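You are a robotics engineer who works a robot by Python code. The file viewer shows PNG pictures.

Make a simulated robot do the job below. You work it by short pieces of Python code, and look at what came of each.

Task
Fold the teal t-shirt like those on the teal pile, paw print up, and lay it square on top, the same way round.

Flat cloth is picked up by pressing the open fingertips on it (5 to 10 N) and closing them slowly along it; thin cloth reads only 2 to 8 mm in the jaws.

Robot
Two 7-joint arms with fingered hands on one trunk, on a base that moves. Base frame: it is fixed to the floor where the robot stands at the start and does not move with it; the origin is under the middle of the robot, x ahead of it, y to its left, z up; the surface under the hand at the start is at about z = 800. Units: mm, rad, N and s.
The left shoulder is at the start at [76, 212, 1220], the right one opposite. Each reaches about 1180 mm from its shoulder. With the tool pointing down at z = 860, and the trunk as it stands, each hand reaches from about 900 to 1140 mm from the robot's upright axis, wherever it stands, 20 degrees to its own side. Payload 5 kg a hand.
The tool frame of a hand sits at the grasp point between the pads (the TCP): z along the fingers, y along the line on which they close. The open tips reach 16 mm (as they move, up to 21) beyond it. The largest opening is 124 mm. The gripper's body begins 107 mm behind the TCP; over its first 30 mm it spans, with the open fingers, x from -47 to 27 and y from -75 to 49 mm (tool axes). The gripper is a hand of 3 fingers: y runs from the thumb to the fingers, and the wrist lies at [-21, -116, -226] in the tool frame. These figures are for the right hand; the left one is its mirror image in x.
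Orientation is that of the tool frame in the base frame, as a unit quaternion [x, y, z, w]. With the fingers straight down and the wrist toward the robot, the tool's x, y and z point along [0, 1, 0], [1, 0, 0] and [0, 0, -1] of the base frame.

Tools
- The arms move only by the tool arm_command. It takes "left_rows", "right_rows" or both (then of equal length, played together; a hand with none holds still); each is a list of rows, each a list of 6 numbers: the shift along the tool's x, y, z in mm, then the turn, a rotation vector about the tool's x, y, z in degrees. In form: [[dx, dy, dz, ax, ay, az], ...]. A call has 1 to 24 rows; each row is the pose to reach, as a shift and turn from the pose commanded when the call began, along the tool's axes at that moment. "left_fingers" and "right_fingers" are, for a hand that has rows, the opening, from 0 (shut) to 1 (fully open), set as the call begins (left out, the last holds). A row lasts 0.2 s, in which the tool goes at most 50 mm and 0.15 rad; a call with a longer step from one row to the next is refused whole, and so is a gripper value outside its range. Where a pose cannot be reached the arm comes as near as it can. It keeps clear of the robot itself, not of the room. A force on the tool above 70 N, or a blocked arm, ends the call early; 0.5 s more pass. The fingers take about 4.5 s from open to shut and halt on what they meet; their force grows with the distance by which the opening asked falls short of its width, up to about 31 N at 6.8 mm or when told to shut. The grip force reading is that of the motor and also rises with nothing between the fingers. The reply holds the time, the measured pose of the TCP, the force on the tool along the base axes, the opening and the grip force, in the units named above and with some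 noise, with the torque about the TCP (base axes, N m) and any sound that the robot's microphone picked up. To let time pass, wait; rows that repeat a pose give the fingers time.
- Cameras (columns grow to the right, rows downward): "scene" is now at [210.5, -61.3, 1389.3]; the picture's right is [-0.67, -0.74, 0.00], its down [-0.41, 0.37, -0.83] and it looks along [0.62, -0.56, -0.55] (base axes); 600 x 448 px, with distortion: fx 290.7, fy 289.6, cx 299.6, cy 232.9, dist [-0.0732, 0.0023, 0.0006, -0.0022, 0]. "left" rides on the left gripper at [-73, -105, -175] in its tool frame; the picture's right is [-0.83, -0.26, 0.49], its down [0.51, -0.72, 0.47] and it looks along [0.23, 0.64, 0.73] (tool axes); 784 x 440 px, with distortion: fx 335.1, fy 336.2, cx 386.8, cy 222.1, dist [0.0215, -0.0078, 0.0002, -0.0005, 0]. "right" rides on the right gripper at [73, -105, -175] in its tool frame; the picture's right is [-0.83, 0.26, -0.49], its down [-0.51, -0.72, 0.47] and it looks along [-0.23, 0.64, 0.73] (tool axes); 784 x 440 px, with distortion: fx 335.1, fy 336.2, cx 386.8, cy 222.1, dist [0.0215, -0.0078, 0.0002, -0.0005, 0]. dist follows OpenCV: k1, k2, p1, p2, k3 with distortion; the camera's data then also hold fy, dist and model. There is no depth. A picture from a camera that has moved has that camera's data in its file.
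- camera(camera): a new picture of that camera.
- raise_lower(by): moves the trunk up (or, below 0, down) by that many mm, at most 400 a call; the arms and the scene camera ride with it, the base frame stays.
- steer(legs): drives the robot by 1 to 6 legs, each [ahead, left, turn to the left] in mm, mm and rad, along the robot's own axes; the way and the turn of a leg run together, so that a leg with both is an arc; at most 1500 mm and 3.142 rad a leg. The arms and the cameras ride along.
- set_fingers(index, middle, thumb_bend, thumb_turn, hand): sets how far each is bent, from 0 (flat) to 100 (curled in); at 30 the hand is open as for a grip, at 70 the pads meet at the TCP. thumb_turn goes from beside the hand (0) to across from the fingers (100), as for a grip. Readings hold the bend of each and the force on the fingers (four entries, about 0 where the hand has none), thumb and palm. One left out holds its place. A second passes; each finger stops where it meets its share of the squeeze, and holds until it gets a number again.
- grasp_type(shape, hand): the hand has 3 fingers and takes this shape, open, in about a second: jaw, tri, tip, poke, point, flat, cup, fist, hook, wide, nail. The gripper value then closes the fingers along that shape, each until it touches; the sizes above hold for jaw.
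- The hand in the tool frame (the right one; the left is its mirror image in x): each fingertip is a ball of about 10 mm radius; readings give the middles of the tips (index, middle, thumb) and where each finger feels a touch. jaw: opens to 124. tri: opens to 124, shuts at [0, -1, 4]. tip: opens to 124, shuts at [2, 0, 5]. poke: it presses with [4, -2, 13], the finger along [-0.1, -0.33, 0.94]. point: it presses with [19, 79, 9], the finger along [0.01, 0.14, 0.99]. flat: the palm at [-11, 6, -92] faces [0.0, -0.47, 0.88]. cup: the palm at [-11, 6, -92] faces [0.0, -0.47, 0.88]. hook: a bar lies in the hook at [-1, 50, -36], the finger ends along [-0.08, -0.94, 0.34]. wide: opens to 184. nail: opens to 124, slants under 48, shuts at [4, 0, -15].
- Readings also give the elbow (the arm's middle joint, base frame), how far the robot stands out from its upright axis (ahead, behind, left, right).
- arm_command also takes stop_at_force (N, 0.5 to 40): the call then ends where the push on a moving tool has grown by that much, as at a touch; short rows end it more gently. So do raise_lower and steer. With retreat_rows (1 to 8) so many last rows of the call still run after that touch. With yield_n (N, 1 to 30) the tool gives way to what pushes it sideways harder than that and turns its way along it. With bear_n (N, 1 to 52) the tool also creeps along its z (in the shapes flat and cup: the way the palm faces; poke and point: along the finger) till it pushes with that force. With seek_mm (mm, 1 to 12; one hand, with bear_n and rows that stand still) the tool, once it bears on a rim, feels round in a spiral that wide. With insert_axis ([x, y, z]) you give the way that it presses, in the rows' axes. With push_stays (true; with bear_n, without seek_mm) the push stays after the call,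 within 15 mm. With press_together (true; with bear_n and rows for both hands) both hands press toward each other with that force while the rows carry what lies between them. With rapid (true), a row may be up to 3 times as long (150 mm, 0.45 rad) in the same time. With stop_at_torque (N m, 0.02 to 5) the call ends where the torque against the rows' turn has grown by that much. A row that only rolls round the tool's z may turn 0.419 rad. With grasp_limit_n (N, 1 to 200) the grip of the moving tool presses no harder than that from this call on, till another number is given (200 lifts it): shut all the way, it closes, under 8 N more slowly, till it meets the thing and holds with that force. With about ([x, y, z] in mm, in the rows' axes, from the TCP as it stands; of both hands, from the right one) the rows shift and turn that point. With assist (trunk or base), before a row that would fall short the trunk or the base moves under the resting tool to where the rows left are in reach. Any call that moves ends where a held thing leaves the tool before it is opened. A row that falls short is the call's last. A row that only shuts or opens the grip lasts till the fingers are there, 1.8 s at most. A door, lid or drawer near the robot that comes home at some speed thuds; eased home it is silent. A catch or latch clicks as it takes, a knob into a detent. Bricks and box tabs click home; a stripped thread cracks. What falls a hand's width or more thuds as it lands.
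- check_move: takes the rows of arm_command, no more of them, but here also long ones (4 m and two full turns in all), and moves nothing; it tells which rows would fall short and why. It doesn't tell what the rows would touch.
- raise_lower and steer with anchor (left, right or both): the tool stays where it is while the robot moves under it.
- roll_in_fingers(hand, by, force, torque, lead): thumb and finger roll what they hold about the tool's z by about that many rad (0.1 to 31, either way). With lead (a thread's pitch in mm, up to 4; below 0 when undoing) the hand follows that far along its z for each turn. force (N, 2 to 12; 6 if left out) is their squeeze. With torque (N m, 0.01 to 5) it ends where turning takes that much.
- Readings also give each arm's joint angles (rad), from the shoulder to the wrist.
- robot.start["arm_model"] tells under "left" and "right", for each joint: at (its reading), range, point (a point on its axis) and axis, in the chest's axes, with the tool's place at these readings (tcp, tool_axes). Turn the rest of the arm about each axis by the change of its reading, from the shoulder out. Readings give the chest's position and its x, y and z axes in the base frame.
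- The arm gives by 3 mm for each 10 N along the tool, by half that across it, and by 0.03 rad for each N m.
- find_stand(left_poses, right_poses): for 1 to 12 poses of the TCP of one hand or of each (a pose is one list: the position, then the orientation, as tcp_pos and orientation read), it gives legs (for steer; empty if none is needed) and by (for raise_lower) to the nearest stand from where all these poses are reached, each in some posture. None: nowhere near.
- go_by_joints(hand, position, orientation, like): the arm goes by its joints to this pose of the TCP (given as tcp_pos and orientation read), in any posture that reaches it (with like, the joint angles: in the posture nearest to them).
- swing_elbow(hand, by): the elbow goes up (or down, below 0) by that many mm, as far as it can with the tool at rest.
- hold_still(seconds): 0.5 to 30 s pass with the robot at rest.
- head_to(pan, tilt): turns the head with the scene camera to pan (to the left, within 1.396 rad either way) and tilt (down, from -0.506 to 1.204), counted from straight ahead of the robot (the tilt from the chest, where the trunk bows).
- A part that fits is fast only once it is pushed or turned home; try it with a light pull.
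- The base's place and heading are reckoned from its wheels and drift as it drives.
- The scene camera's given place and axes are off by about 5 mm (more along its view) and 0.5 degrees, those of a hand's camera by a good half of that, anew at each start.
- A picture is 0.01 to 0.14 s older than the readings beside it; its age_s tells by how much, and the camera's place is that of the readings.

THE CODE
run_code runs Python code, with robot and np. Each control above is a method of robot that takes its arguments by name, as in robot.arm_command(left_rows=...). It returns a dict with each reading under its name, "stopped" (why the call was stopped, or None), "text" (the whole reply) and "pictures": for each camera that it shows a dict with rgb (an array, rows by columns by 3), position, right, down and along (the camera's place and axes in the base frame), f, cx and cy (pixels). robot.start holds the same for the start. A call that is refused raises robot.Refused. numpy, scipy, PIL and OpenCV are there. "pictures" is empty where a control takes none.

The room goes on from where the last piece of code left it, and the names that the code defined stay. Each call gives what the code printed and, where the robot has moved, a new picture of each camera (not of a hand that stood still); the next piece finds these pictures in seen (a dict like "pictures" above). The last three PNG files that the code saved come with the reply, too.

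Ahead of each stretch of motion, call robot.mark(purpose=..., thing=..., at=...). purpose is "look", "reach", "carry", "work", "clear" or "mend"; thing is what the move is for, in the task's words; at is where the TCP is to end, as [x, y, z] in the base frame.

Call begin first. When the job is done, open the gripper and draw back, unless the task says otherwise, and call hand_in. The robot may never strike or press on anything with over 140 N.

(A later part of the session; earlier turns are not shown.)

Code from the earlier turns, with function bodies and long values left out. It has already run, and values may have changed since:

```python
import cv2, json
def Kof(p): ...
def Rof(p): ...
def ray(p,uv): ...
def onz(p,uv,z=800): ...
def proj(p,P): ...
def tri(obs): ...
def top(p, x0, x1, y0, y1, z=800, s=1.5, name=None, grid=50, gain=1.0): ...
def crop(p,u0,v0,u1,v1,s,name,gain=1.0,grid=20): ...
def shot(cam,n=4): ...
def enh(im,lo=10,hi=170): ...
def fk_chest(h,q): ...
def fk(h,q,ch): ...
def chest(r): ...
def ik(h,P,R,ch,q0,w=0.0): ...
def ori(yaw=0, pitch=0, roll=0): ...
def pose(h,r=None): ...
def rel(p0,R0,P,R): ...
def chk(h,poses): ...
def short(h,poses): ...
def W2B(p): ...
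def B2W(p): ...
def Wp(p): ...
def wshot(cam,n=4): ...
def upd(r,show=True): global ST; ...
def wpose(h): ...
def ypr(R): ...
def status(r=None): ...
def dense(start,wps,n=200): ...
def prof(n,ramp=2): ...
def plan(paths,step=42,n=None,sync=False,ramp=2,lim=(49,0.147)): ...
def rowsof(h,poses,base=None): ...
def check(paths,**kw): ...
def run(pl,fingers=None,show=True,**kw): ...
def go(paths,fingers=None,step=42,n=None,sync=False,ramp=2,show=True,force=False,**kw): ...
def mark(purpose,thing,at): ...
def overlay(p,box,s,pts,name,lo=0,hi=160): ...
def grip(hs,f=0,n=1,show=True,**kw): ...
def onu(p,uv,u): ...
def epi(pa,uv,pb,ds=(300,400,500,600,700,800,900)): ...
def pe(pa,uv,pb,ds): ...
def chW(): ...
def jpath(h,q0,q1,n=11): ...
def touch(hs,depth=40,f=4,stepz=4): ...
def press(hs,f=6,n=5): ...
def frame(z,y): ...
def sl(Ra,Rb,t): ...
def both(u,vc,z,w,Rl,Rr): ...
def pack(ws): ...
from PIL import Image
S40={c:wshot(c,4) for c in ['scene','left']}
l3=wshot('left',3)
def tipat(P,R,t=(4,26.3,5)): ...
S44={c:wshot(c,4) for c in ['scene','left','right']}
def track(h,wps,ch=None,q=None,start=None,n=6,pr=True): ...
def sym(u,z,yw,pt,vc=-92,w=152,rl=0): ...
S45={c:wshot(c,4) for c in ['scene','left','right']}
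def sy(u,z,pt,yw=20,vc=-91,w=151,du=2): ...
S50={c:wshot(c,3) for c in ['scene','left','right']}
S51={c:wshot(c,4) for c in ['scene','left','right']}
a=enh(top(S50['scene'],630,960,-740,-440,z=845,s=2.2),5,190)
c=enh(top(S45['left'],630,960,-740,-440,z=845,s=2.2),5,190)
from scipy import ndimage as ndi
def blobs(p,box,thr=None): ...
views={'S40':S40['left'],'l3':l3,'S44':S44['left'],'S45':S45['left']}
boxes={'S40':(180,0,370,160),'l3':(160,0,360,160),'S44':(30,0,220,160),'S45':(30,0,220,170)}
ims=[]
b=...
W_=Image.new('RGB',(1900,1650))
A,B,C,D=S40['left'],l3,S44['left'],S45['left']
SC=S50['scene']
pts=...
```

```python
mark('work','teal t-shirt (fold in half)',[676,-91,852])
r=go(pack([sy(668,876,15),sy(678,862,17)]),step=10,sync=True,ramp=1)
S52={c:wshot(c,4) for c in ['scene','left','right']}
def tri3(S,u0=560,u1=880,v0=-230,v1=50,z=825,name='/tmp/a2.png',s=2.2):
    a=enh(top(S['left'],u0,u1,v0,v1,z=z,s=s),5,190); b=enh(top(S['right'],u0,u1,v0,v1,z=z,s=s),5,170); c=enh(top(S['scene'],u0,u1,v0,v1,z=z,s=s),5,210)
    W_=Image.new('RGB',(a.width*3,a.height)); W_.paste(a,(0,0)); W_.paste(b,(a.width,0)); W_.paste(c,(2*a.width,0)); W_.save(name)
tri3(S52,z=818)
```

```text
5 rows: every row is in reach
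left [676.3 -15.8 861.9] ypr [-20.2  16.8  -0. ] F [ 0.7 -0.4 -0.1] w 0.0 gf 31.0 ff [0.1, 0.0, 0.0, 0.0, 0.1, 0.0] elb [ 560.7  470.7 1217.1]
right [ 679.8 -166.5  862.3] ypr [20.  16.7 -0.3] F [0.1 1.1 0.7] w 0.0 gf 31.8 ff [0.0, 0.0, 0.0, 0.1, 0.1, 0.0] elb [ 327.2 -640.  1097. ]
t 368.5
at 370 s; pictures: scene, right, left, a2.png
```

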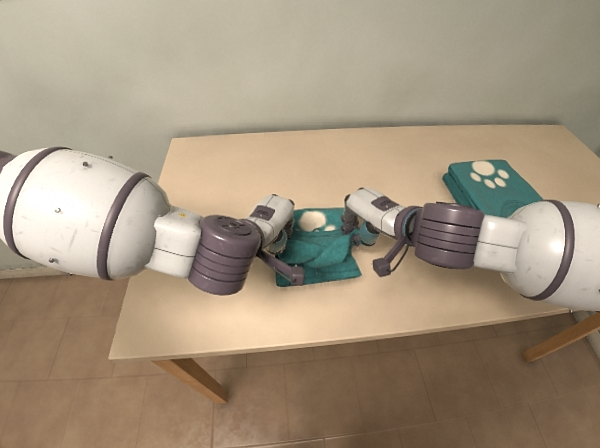

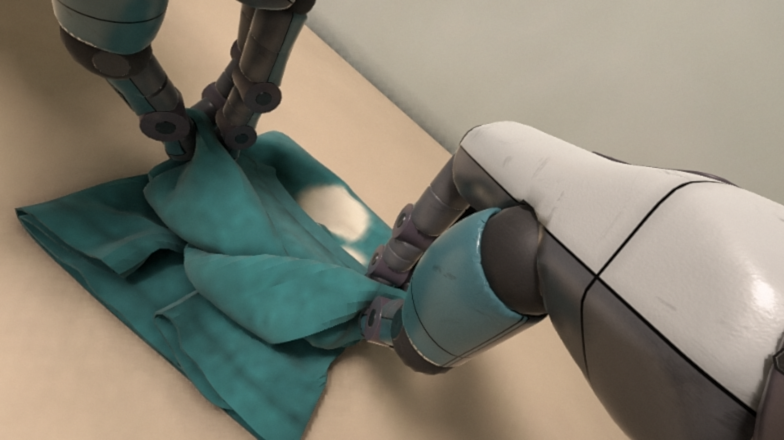

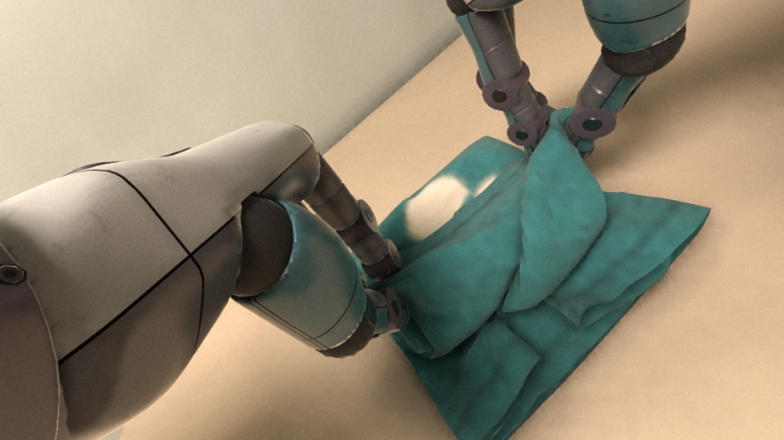

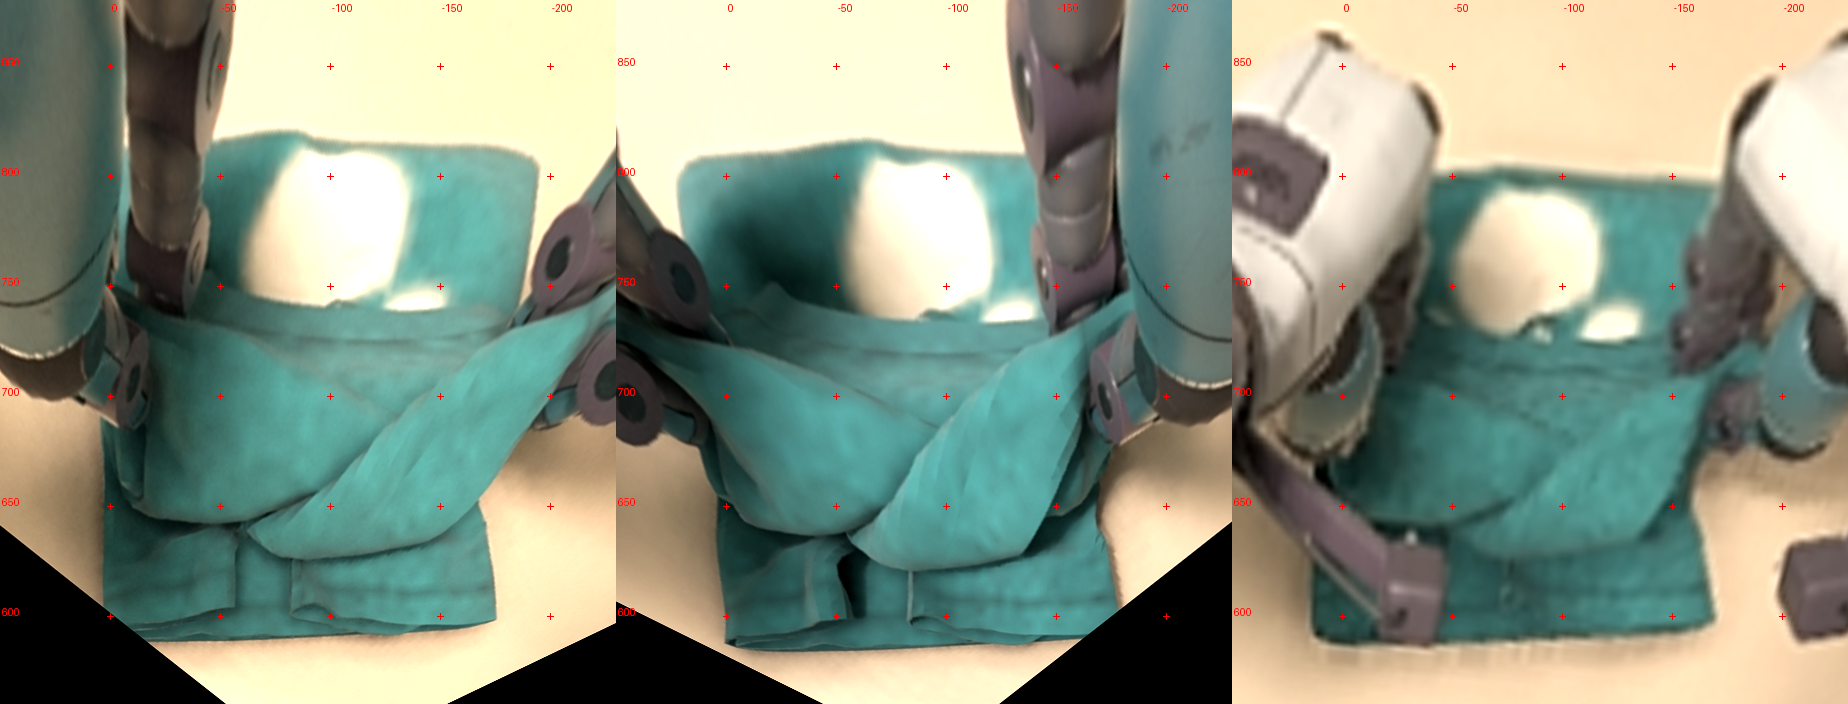

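```python
mark('work','teal t-shirt (fold in half)',[604,-91,852])
r=go(pack([sy(645,868,14),sy(606,856,10)]),step=14,sync=True)
S53={c:wshot(c,4) for c in ['scene','left','right']}
tri3(S53,u0=520,u1=860,z=818)
```

```text
8 rows: every row is in reach
left [604.5 -15.7 855.6] ypr [-19.8  10.4  -0.3] F [ 0.8 -0.4  0.5] w 0.0 gf 30.9 ff [0.0, 0.1, 0.1, 0.1, 0.0, 0.1] elb [ 569.3  457.6 1217.1]
right [ 608.4 -167.   854.7] ypr [19.9 10.4  0.1] F [0.7 1.7 0. ] w 0.0 gf 30.8 ff [0.1, 0.0, 0.0, 0.0, 0.1, 0.0] elb [ 310.3 -649.4 1107. ]
t 371.9
at 372 s; pictures: scene, right, left, a2.png
```

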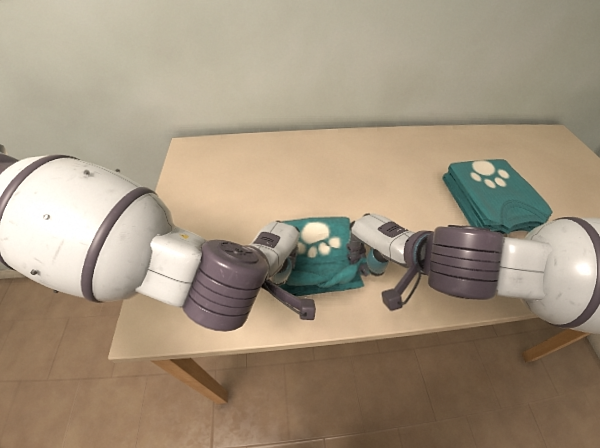

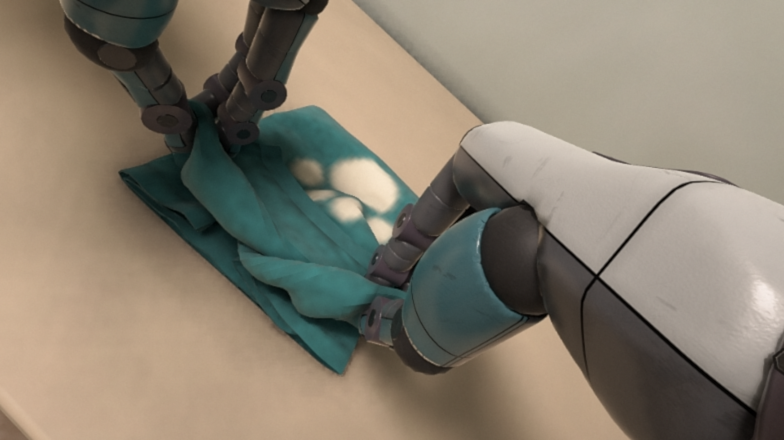

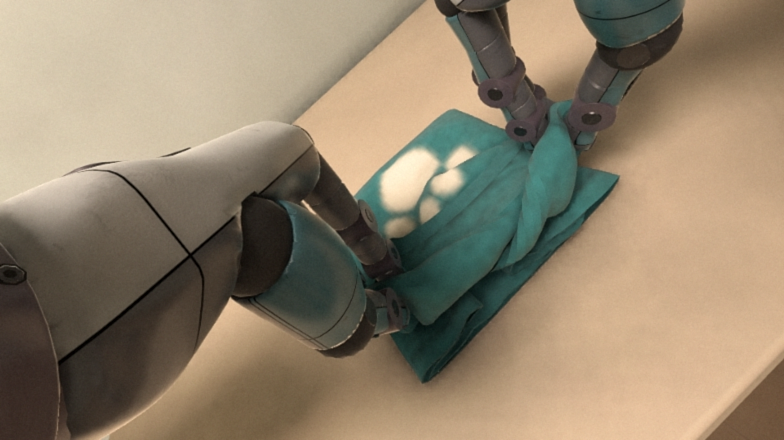

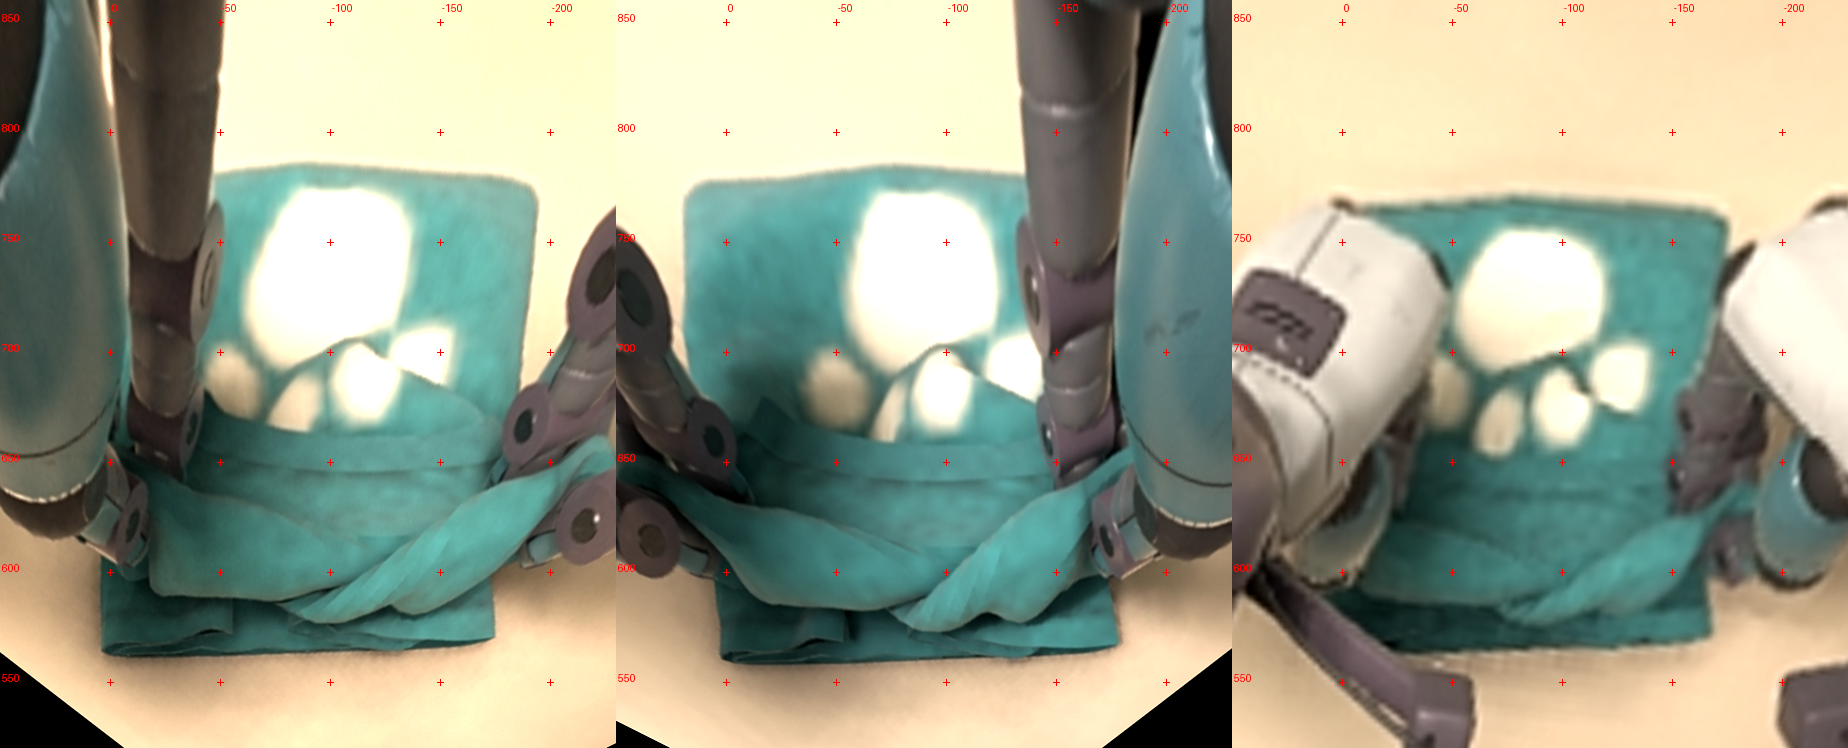

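```python
mark('mend','teal t-shirt (reset the half fold)',[825,-91,962])
r=go(pack([sy(630,900,10),sy(700,950,6),sy(770,968,1),sy(825,962,-4)]),step=28,sync=True)
S54={c:wshot(c,4) for c in ['scene','left','right']}
enh(crop(S54['scene'],220,90,420,340,4,None),5,170).save('/tmp/b.png')
tri3(S54,u0=520,u1=900,z=806,s=2)
```

```text
12 rows: every row is in reach
left [823.6 -16.5 961.4] ypr [-20.4  -4.1   0.2] F [ 0.2 -0.5 -0.1] w 0.0 gf 30.8 ff [0.0, 0.0, 0.1, 0.0, 0.0, 0.1] elb [ 571.9  426.7 1326. ]
right [ 827.2 -164.6  961.9] ypr [20.2 -4.1 -0.1] F [-0.3  1.2 -0.1] w 0.0 gf 31.3 ff [0.0, 0.0, 0.0, 0.1, 0.1, 0.0] elb [ 468.  -563.9 1142.9]
t 375.1
at 376 s; pictures: scene, right, left, b.png, a2.png
```

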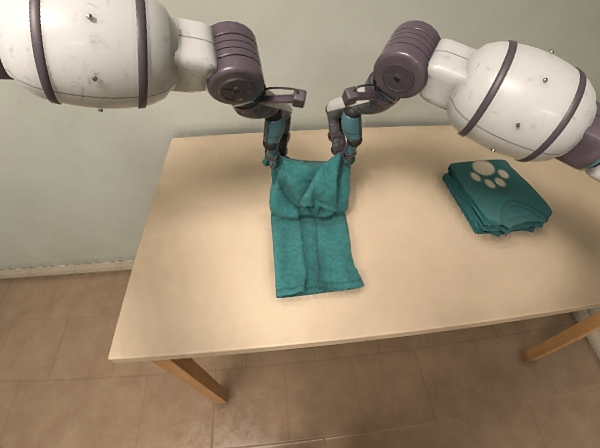

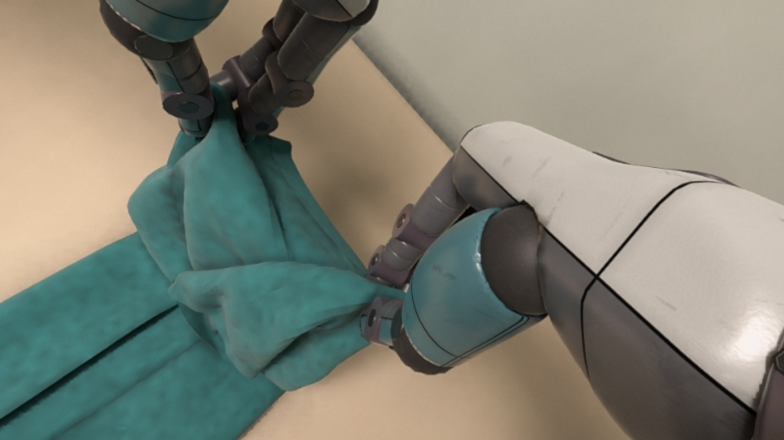

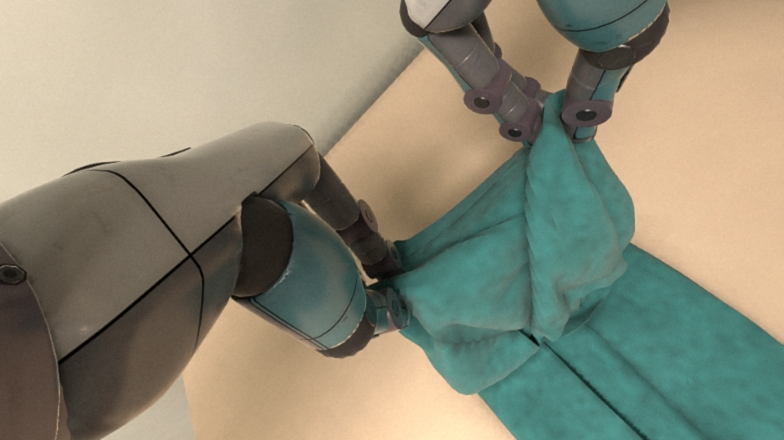

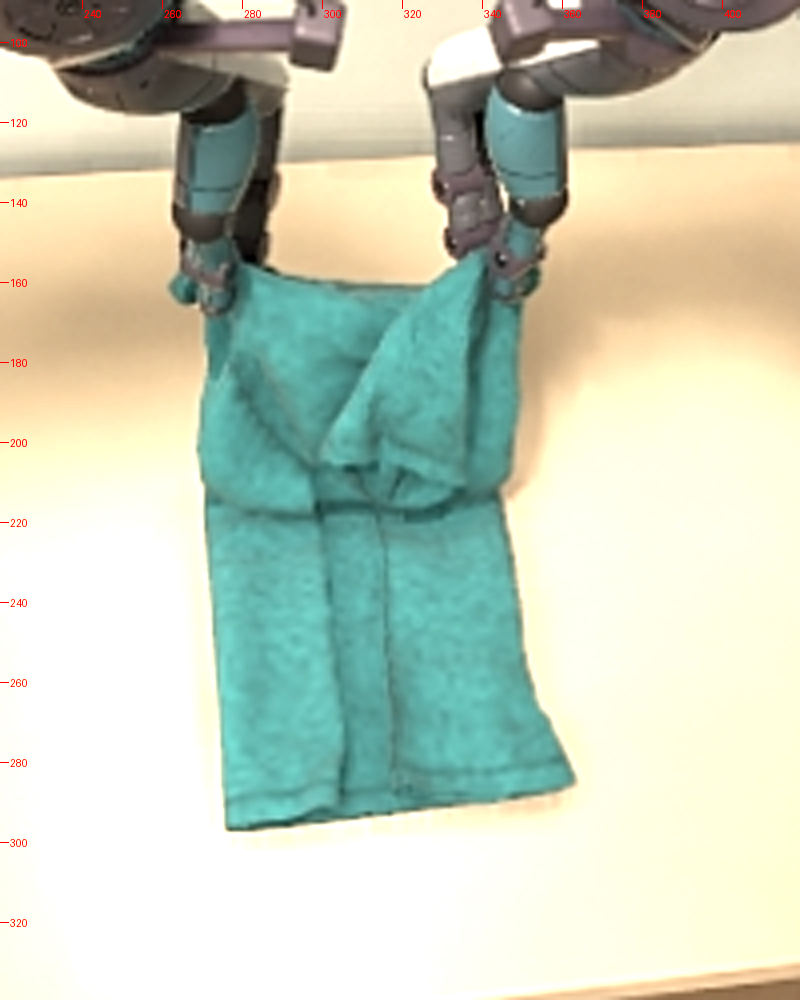

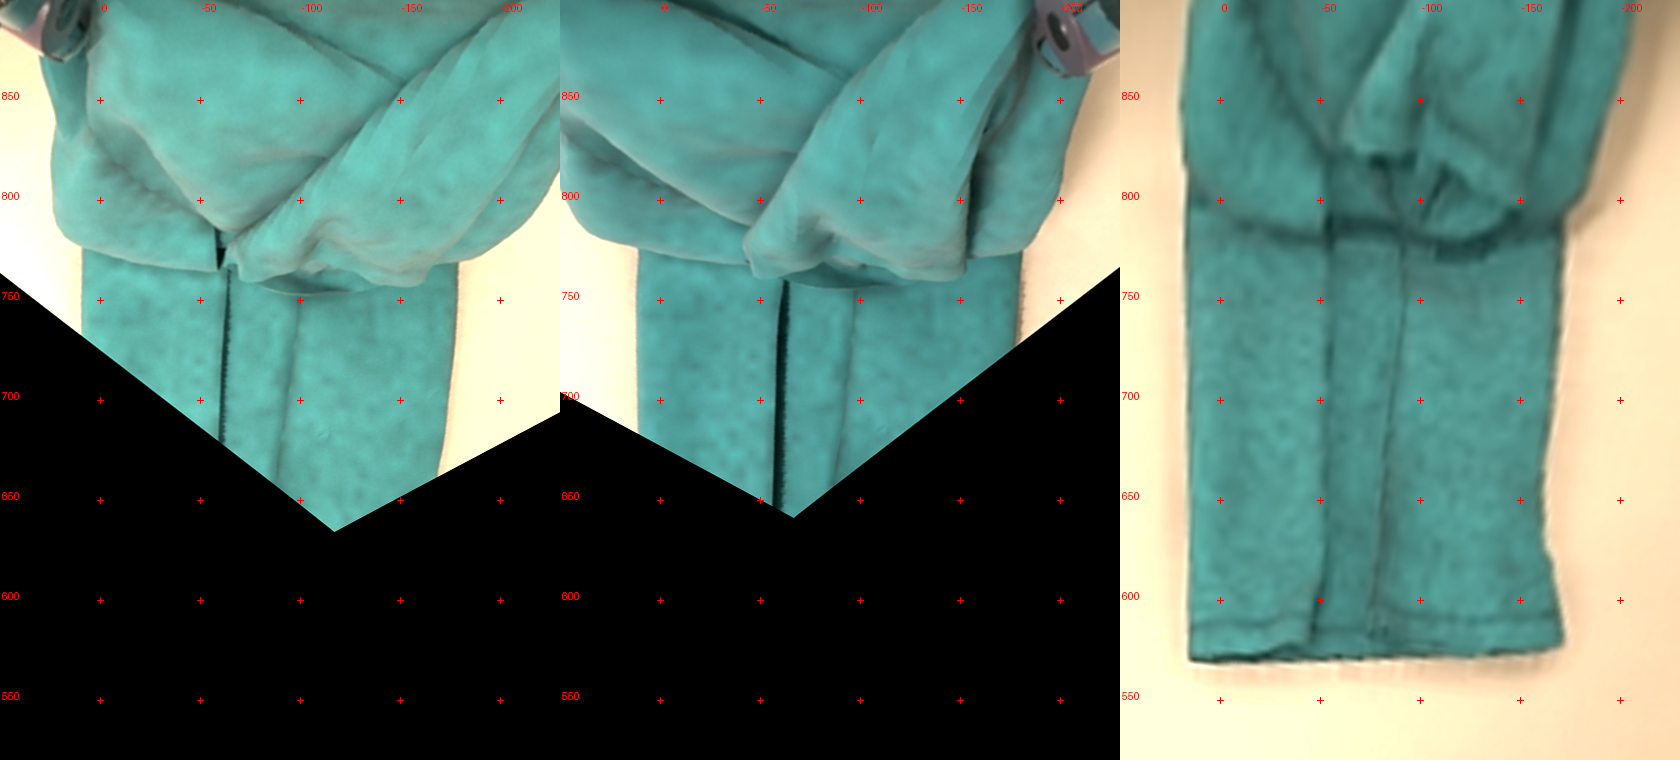

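```python
mark('mend','teal t-shirt (reset the half fold)',[955,-91,938])
r=go(pack([sy(895,955,-10),sy(955,938,-14)]),step=28,sync=True)
S55={c:wshot(c,4) for c in ['scene','left','right']}
enh(crop(S55['scene'],220,90,420,340,4,None),5,170).save('/tmp/b.png')
enh(top(S55['scene'],520,900,-230,50,z=806,s=2),5,190).save('/tmp/a.png')
```

```text
7 rows: every row is in reach
left [952.1 -14.6 938.6] ypr [-19.7 -14.   -0. ] F [-0.1 -1.2 -0.8] w 0.0 gf 31.1 ff [0.0, 0.1, 0.0, 0.0, 0.0, 0.0] elb [ 612.5  343.4 1281.9]
right [ 956.6 -167.1  938.4] ypr [ 20.1 -14.    0.1] F [-0.6  2.1  0.5] w 0.0 gf 31.1 ff [0.1, 0.0, 0.0, 0.0, 0.1, 0.1] elb [ 552.2 -466.6 1146.1]
t 377.8
at 380 s; pictures: scene, right, left, b.png, a.png
```

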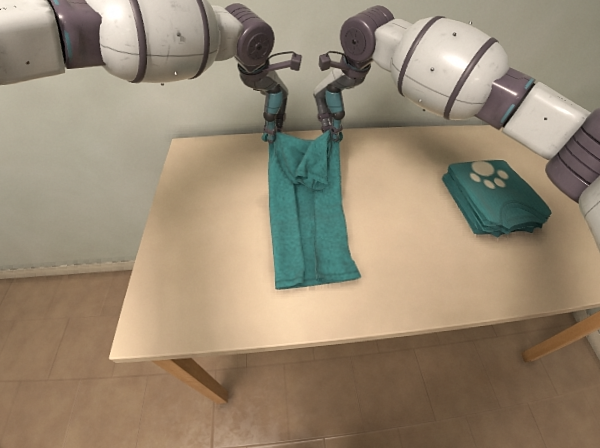

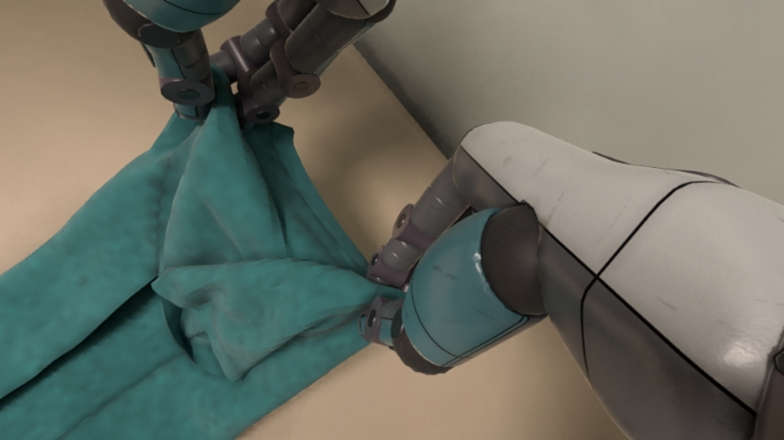

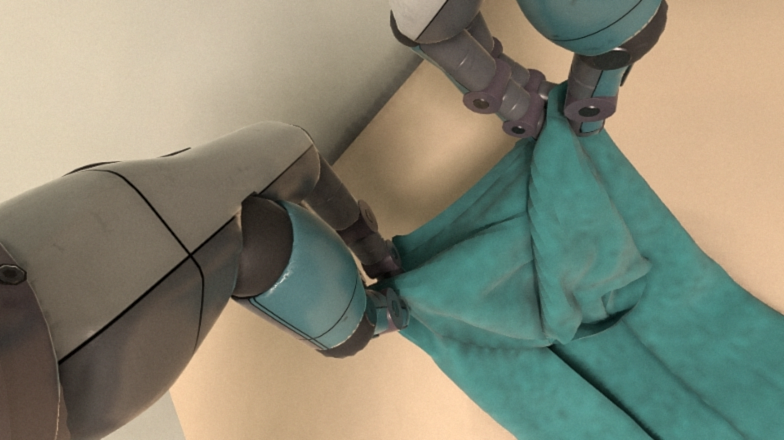

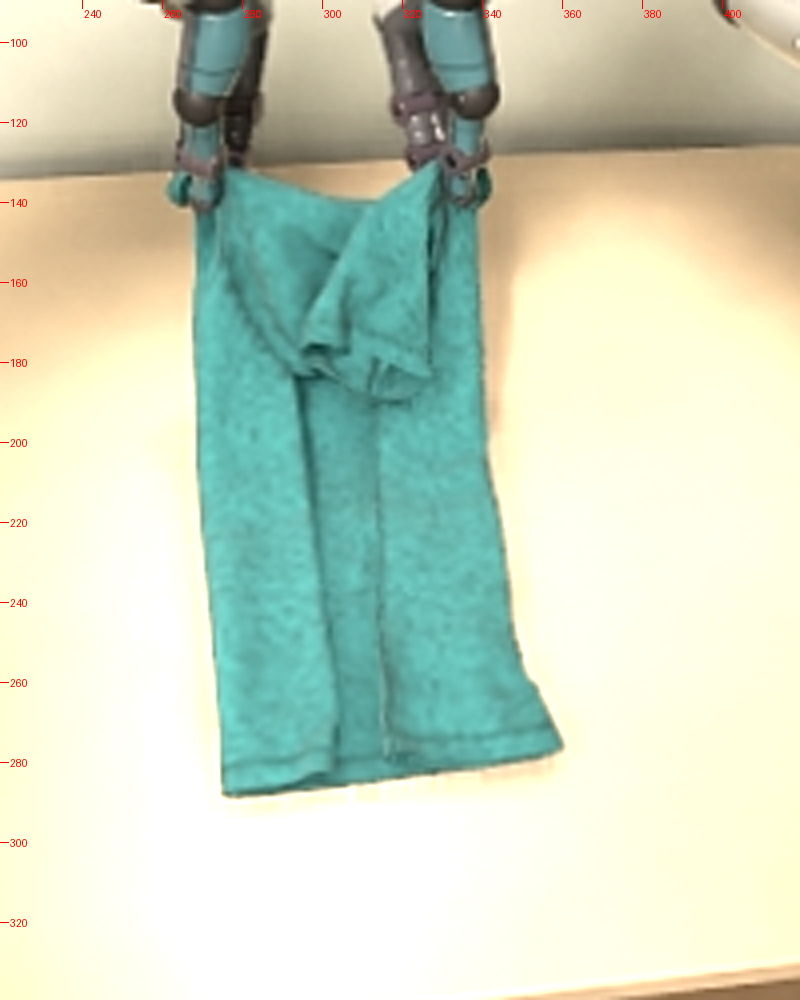

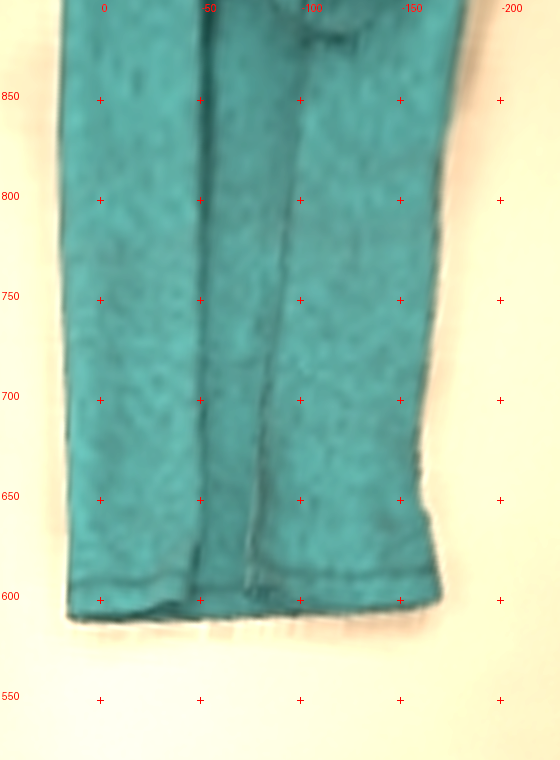

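```python
H=593
mark('work','teal t-shirt (fold in half)',[H+82,-85,856])
r=go(pack([sy(H+310,960,-9,vc=-89),sy(H+255,963,-2,vc=-87),sy(H+188,946,6,vc=-86),sy(H+135,912,13,vc=-85),sy(H+97,876,19,vc=-85)]),step=26,sync=True)
S56={c:wshot(c,4) for c in ['scene','left','right']}
tri3(S56,u0=560,u1=900,z=818)
print(tri([(S56['left'],(427,204)),(S56['right'],(342,208))]))
```

```text
14 rows: every row is in reach
left [688.5  -9.3 876. ] ypr [-19.8  19.    0.1] F [ 0.5 -0.1  0. ] w 0.0 gf 30.8 ff [0.0, 0.0, 0.0, 0.0, 0.0, 0.0] elb [ 551.7  484.4 1212.9]
right [ 692.4 -160.5  875.8] ypr [20.1 18.6 -0.2] F [ 0.8  0.9 -0.2] w 0.0 gf 31.2 ff [0.0, 0.1, 0.1, 0.0, 0.0, 0.0] elb [ 331.9 -637.6 1093. ]
t 383.6
(array([774.7, -85.2, 847.9]), [1.7744957019936192, 1.7744957019933585])
at 384 s; pictures: scene, right, left, a2.png
```

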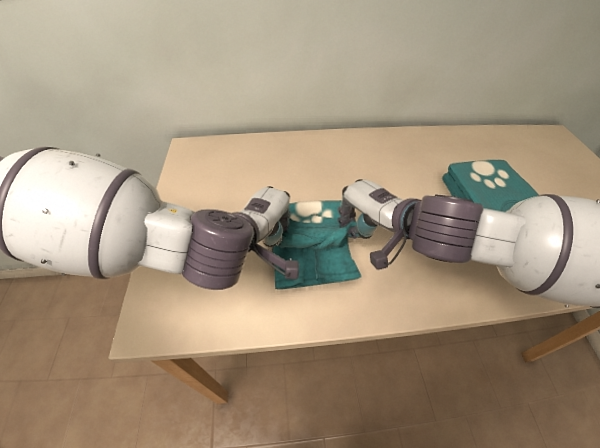

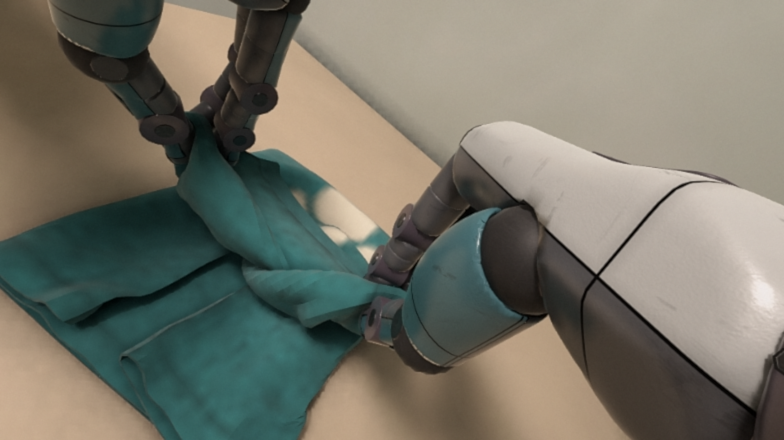

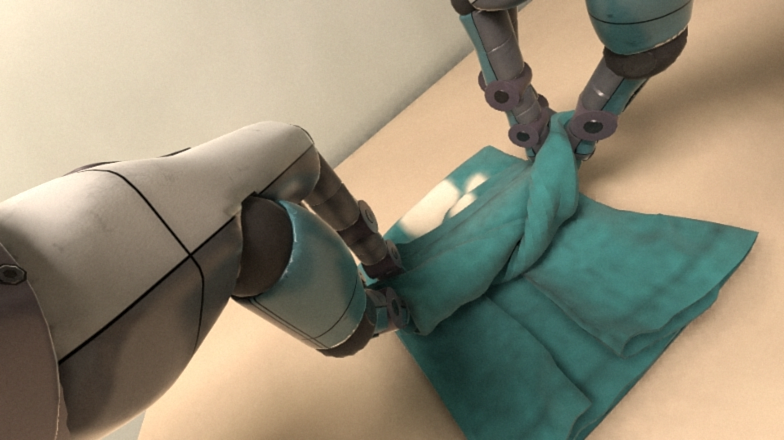

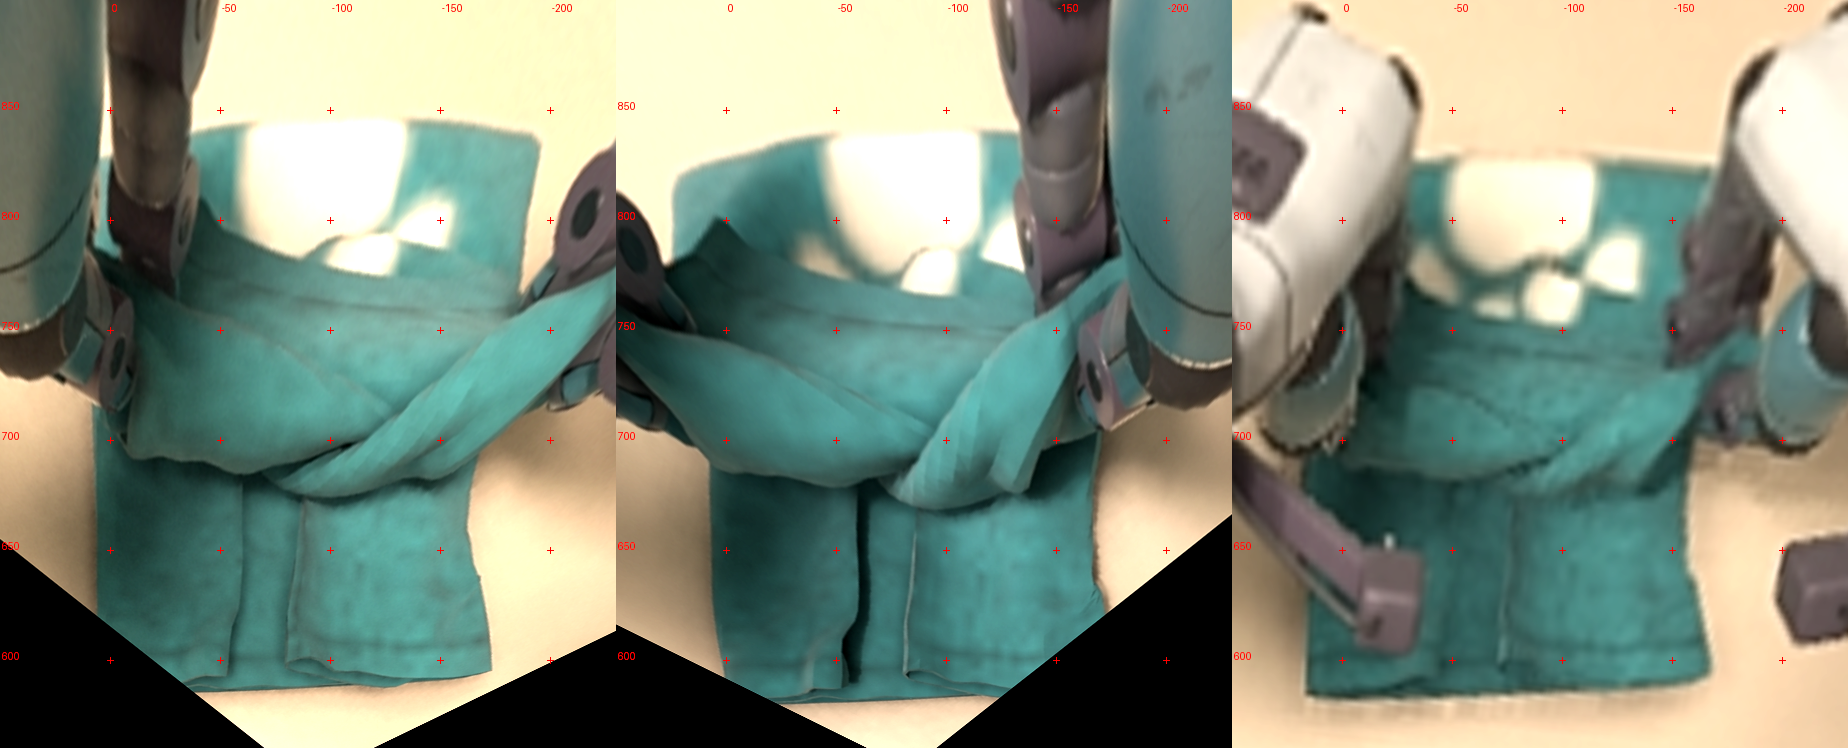

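```python
r=go(pack([sy(H+68,857,24,vc=-85)]),step=10,sync=True,ramp=1)
S57={c:wshot(c,4) for c in ['scene','left','right']}
tri3(S57,u0=560,u1=900,z=818)
```

```text
5 rows: every row is in reach
left [658.9  -9.4 857. ] ypr [-20.1  23.7  -0.1] F [ 0.9 -0.2  0.2] w 0.0 gf 31.1 ff [0.0, 0.0, 0.0, 0.0, 0.0, 0.1] elb [ 549.4  486.2 1176.9]
right [ 662.7 -159.9  856.9] ypr [19.7 24.  -0.1] F [ 0.8  0.8 -0.3] w 0.0 gf 31.3 ff [0.2, 0.0, 0.0, 0.1, 0.0, 0.0] elb [ 301.5 -644.7 1079.9]
t 385.4
at 385 s; pictures: scene, right, left, a2.png
```

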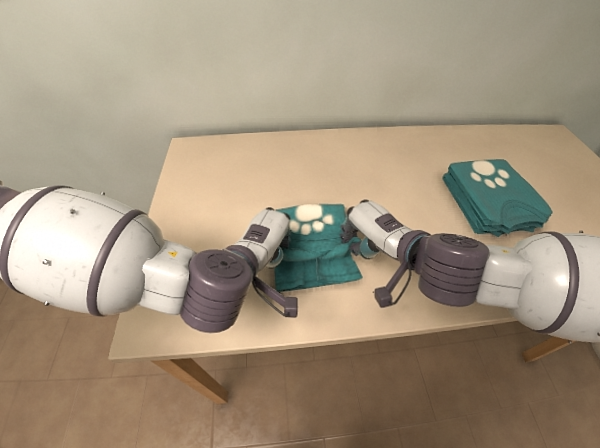

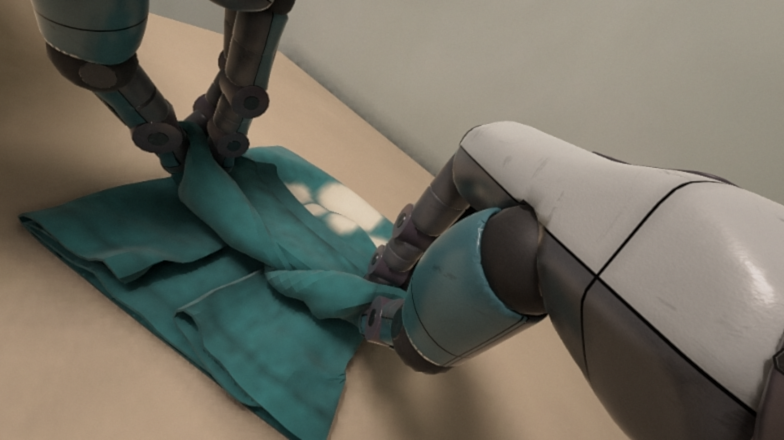

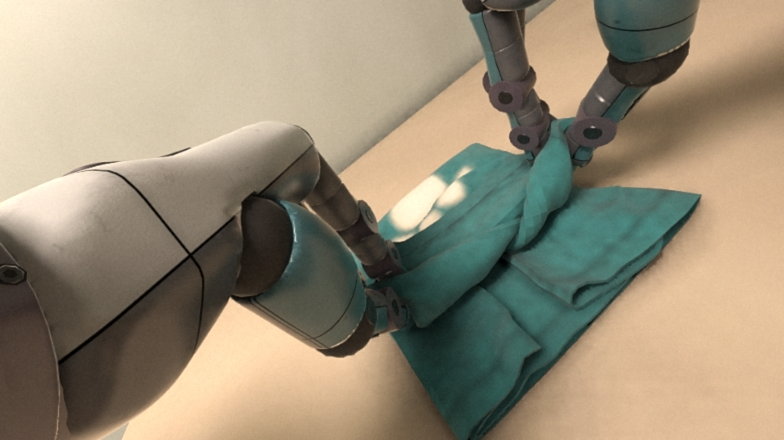

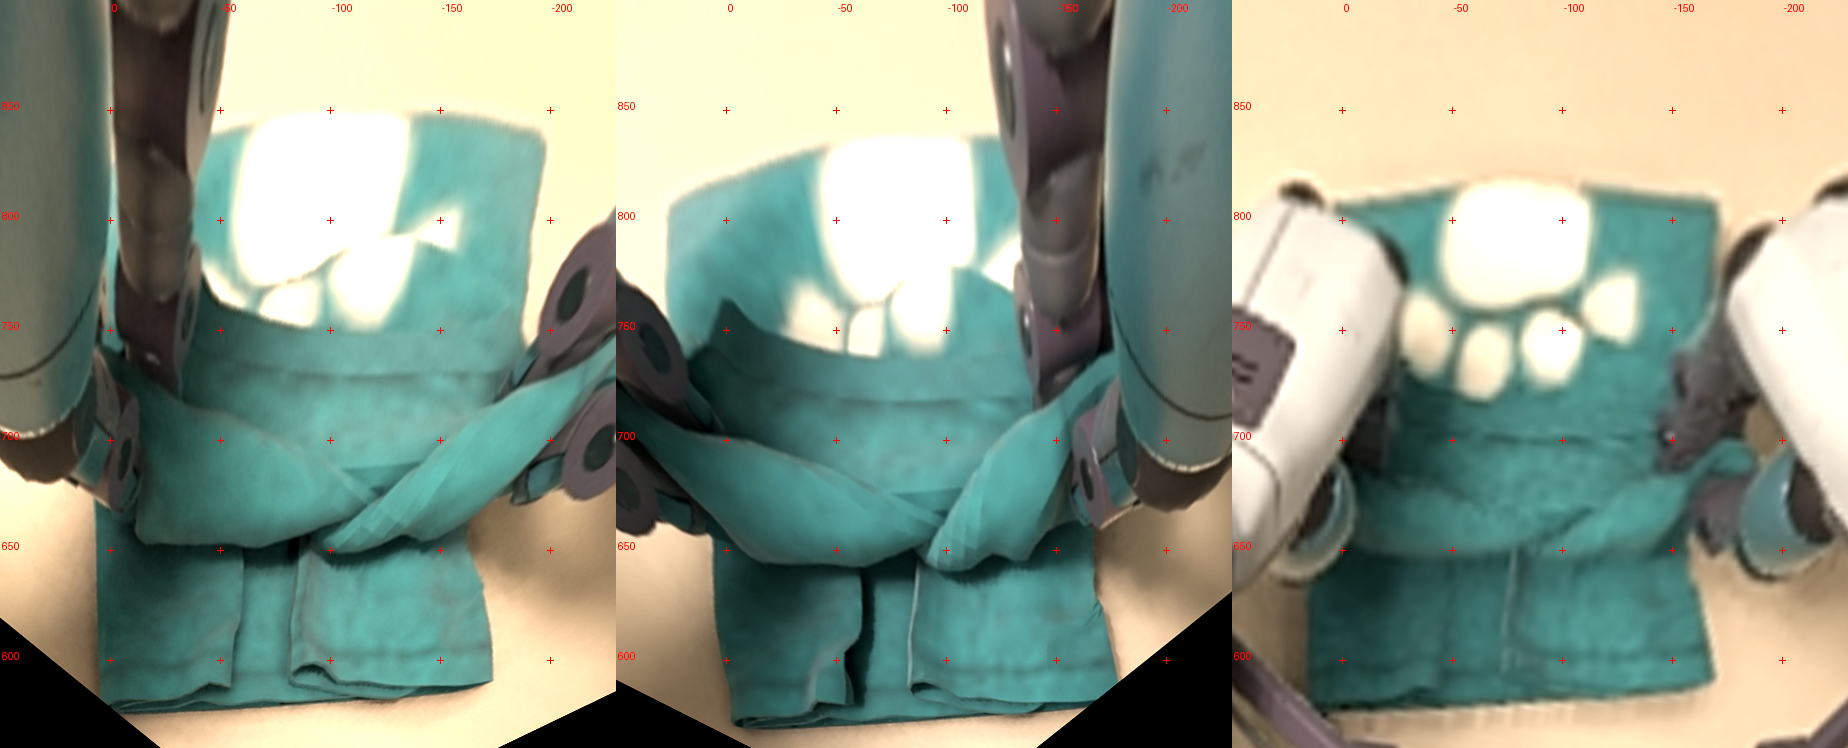

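```python
mark('clear','teal t-shirt',[H+50,-85,855])
pl=plan(pack([sy(H+52,855,10,vc=-85)]),n=7,ramp=1,sync=True)
r=run(pl,fingers={'left':0.3,'right':0.3})
S58={c:wshot(c,4) for c in ['scene','left','right']}
tri3(S58,u0=540,u1=880,z=830)
```

```text
left [642.7  -9.6 854.9] ypr [-20.1  10.2   0.2] F [ 0.4  0.7 -0.1] w 37.8 gf 0.0 ff [0.0, 0.0, 0.0, 0.0, 0.0, 0.1] elb [ 560.6  471.6 1218. ]
right [ 647.2 -160.9  854.7] ypr [20.1 10.5  0.1] F [0.3 0.7 0.5] w 39.1 gf 0.0 ff [0.0, 0.1, 0.0, 0.0, 0.0, 0.1] elb [ 331.9 -638.4 1096.9]
t 387.4
at 387 s; pictures: scene, right, left, a2.png
```

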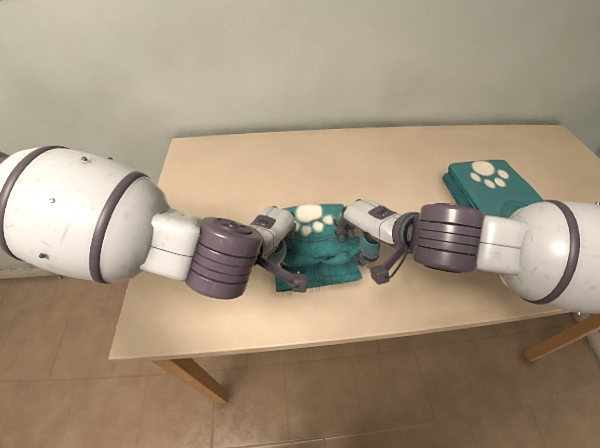

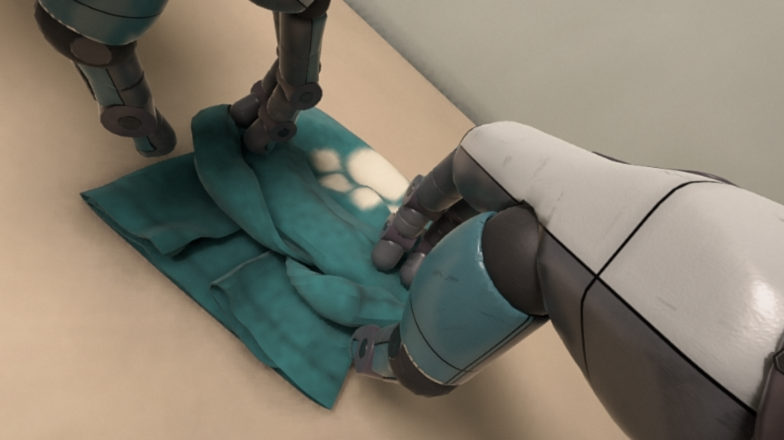

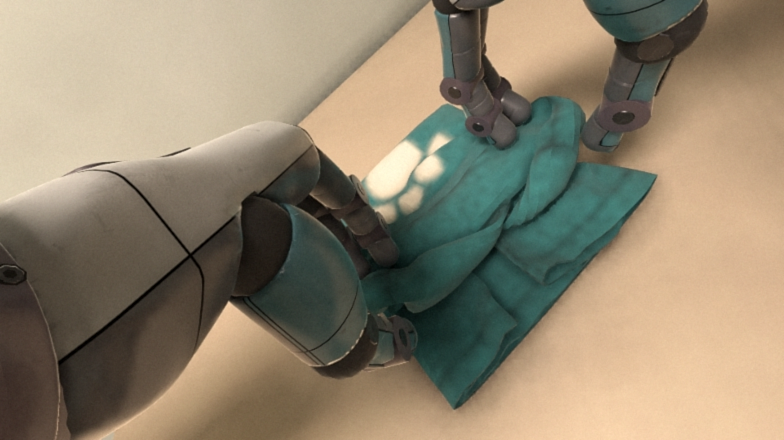

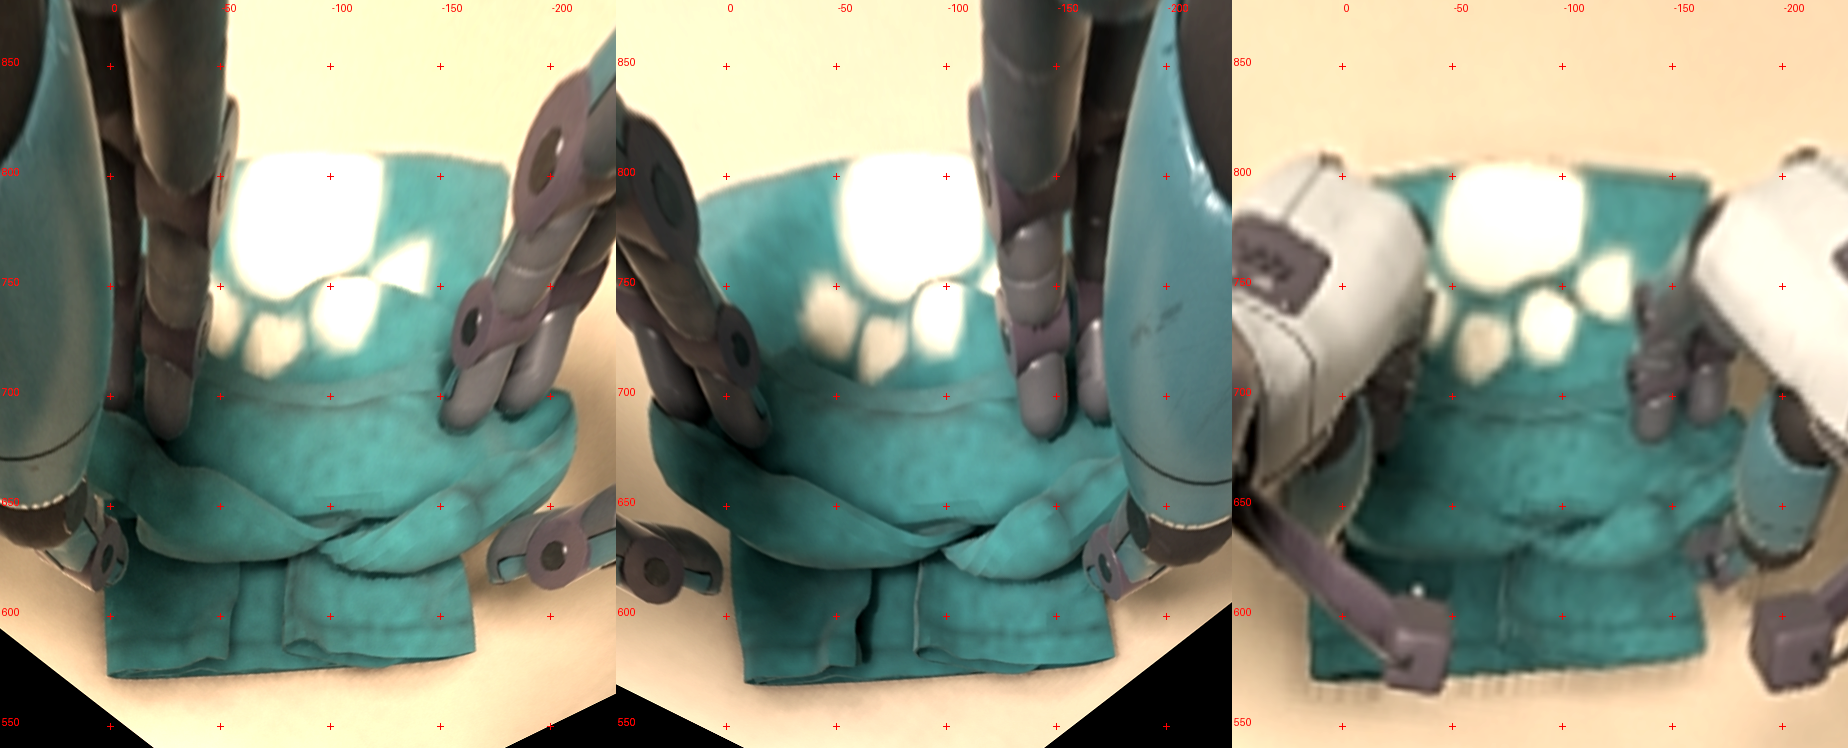

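```python
mark('work','teal t-shirt (smooth the collar end flat)',[548,-85,848])
r=go(pack([sy(612,853,2,vc=-85,w=158),sy(578,849,-5,vc=-85,w=166),sy(550,846,-9,vc=-85,w=170)]),step=14,sync=True)
S59={c:wshot(c,4) for c in ['scene','left','right']}
tri3(S59,u0=520,u1=860,z=826)
```

```text
11 rows: every row is in reach
left [548.1  -0.4 846.7] ypr [-19.8  -8.8   0.1] F [ 0.5 -0.  -0.3] w 37.8 gf 0.2 ff [0.0, 0.1, 0.1, 0.0, 0.0, 0.0] elb [ 571.5  451.8 1240.3]
right [ 551.6 -170.1  846.2] ypr [19.8 -9.4  0.1] F [0.1 0.9 0.5] w 39.1 gf 0.1 ff [0.0, 0.0, 0.0, 0.0, 0.0, 0.0] elb [ 344.6 -635.7 1107.9]
t 389.9
at 390 s; pictures: scene, right, left, a2.png
```

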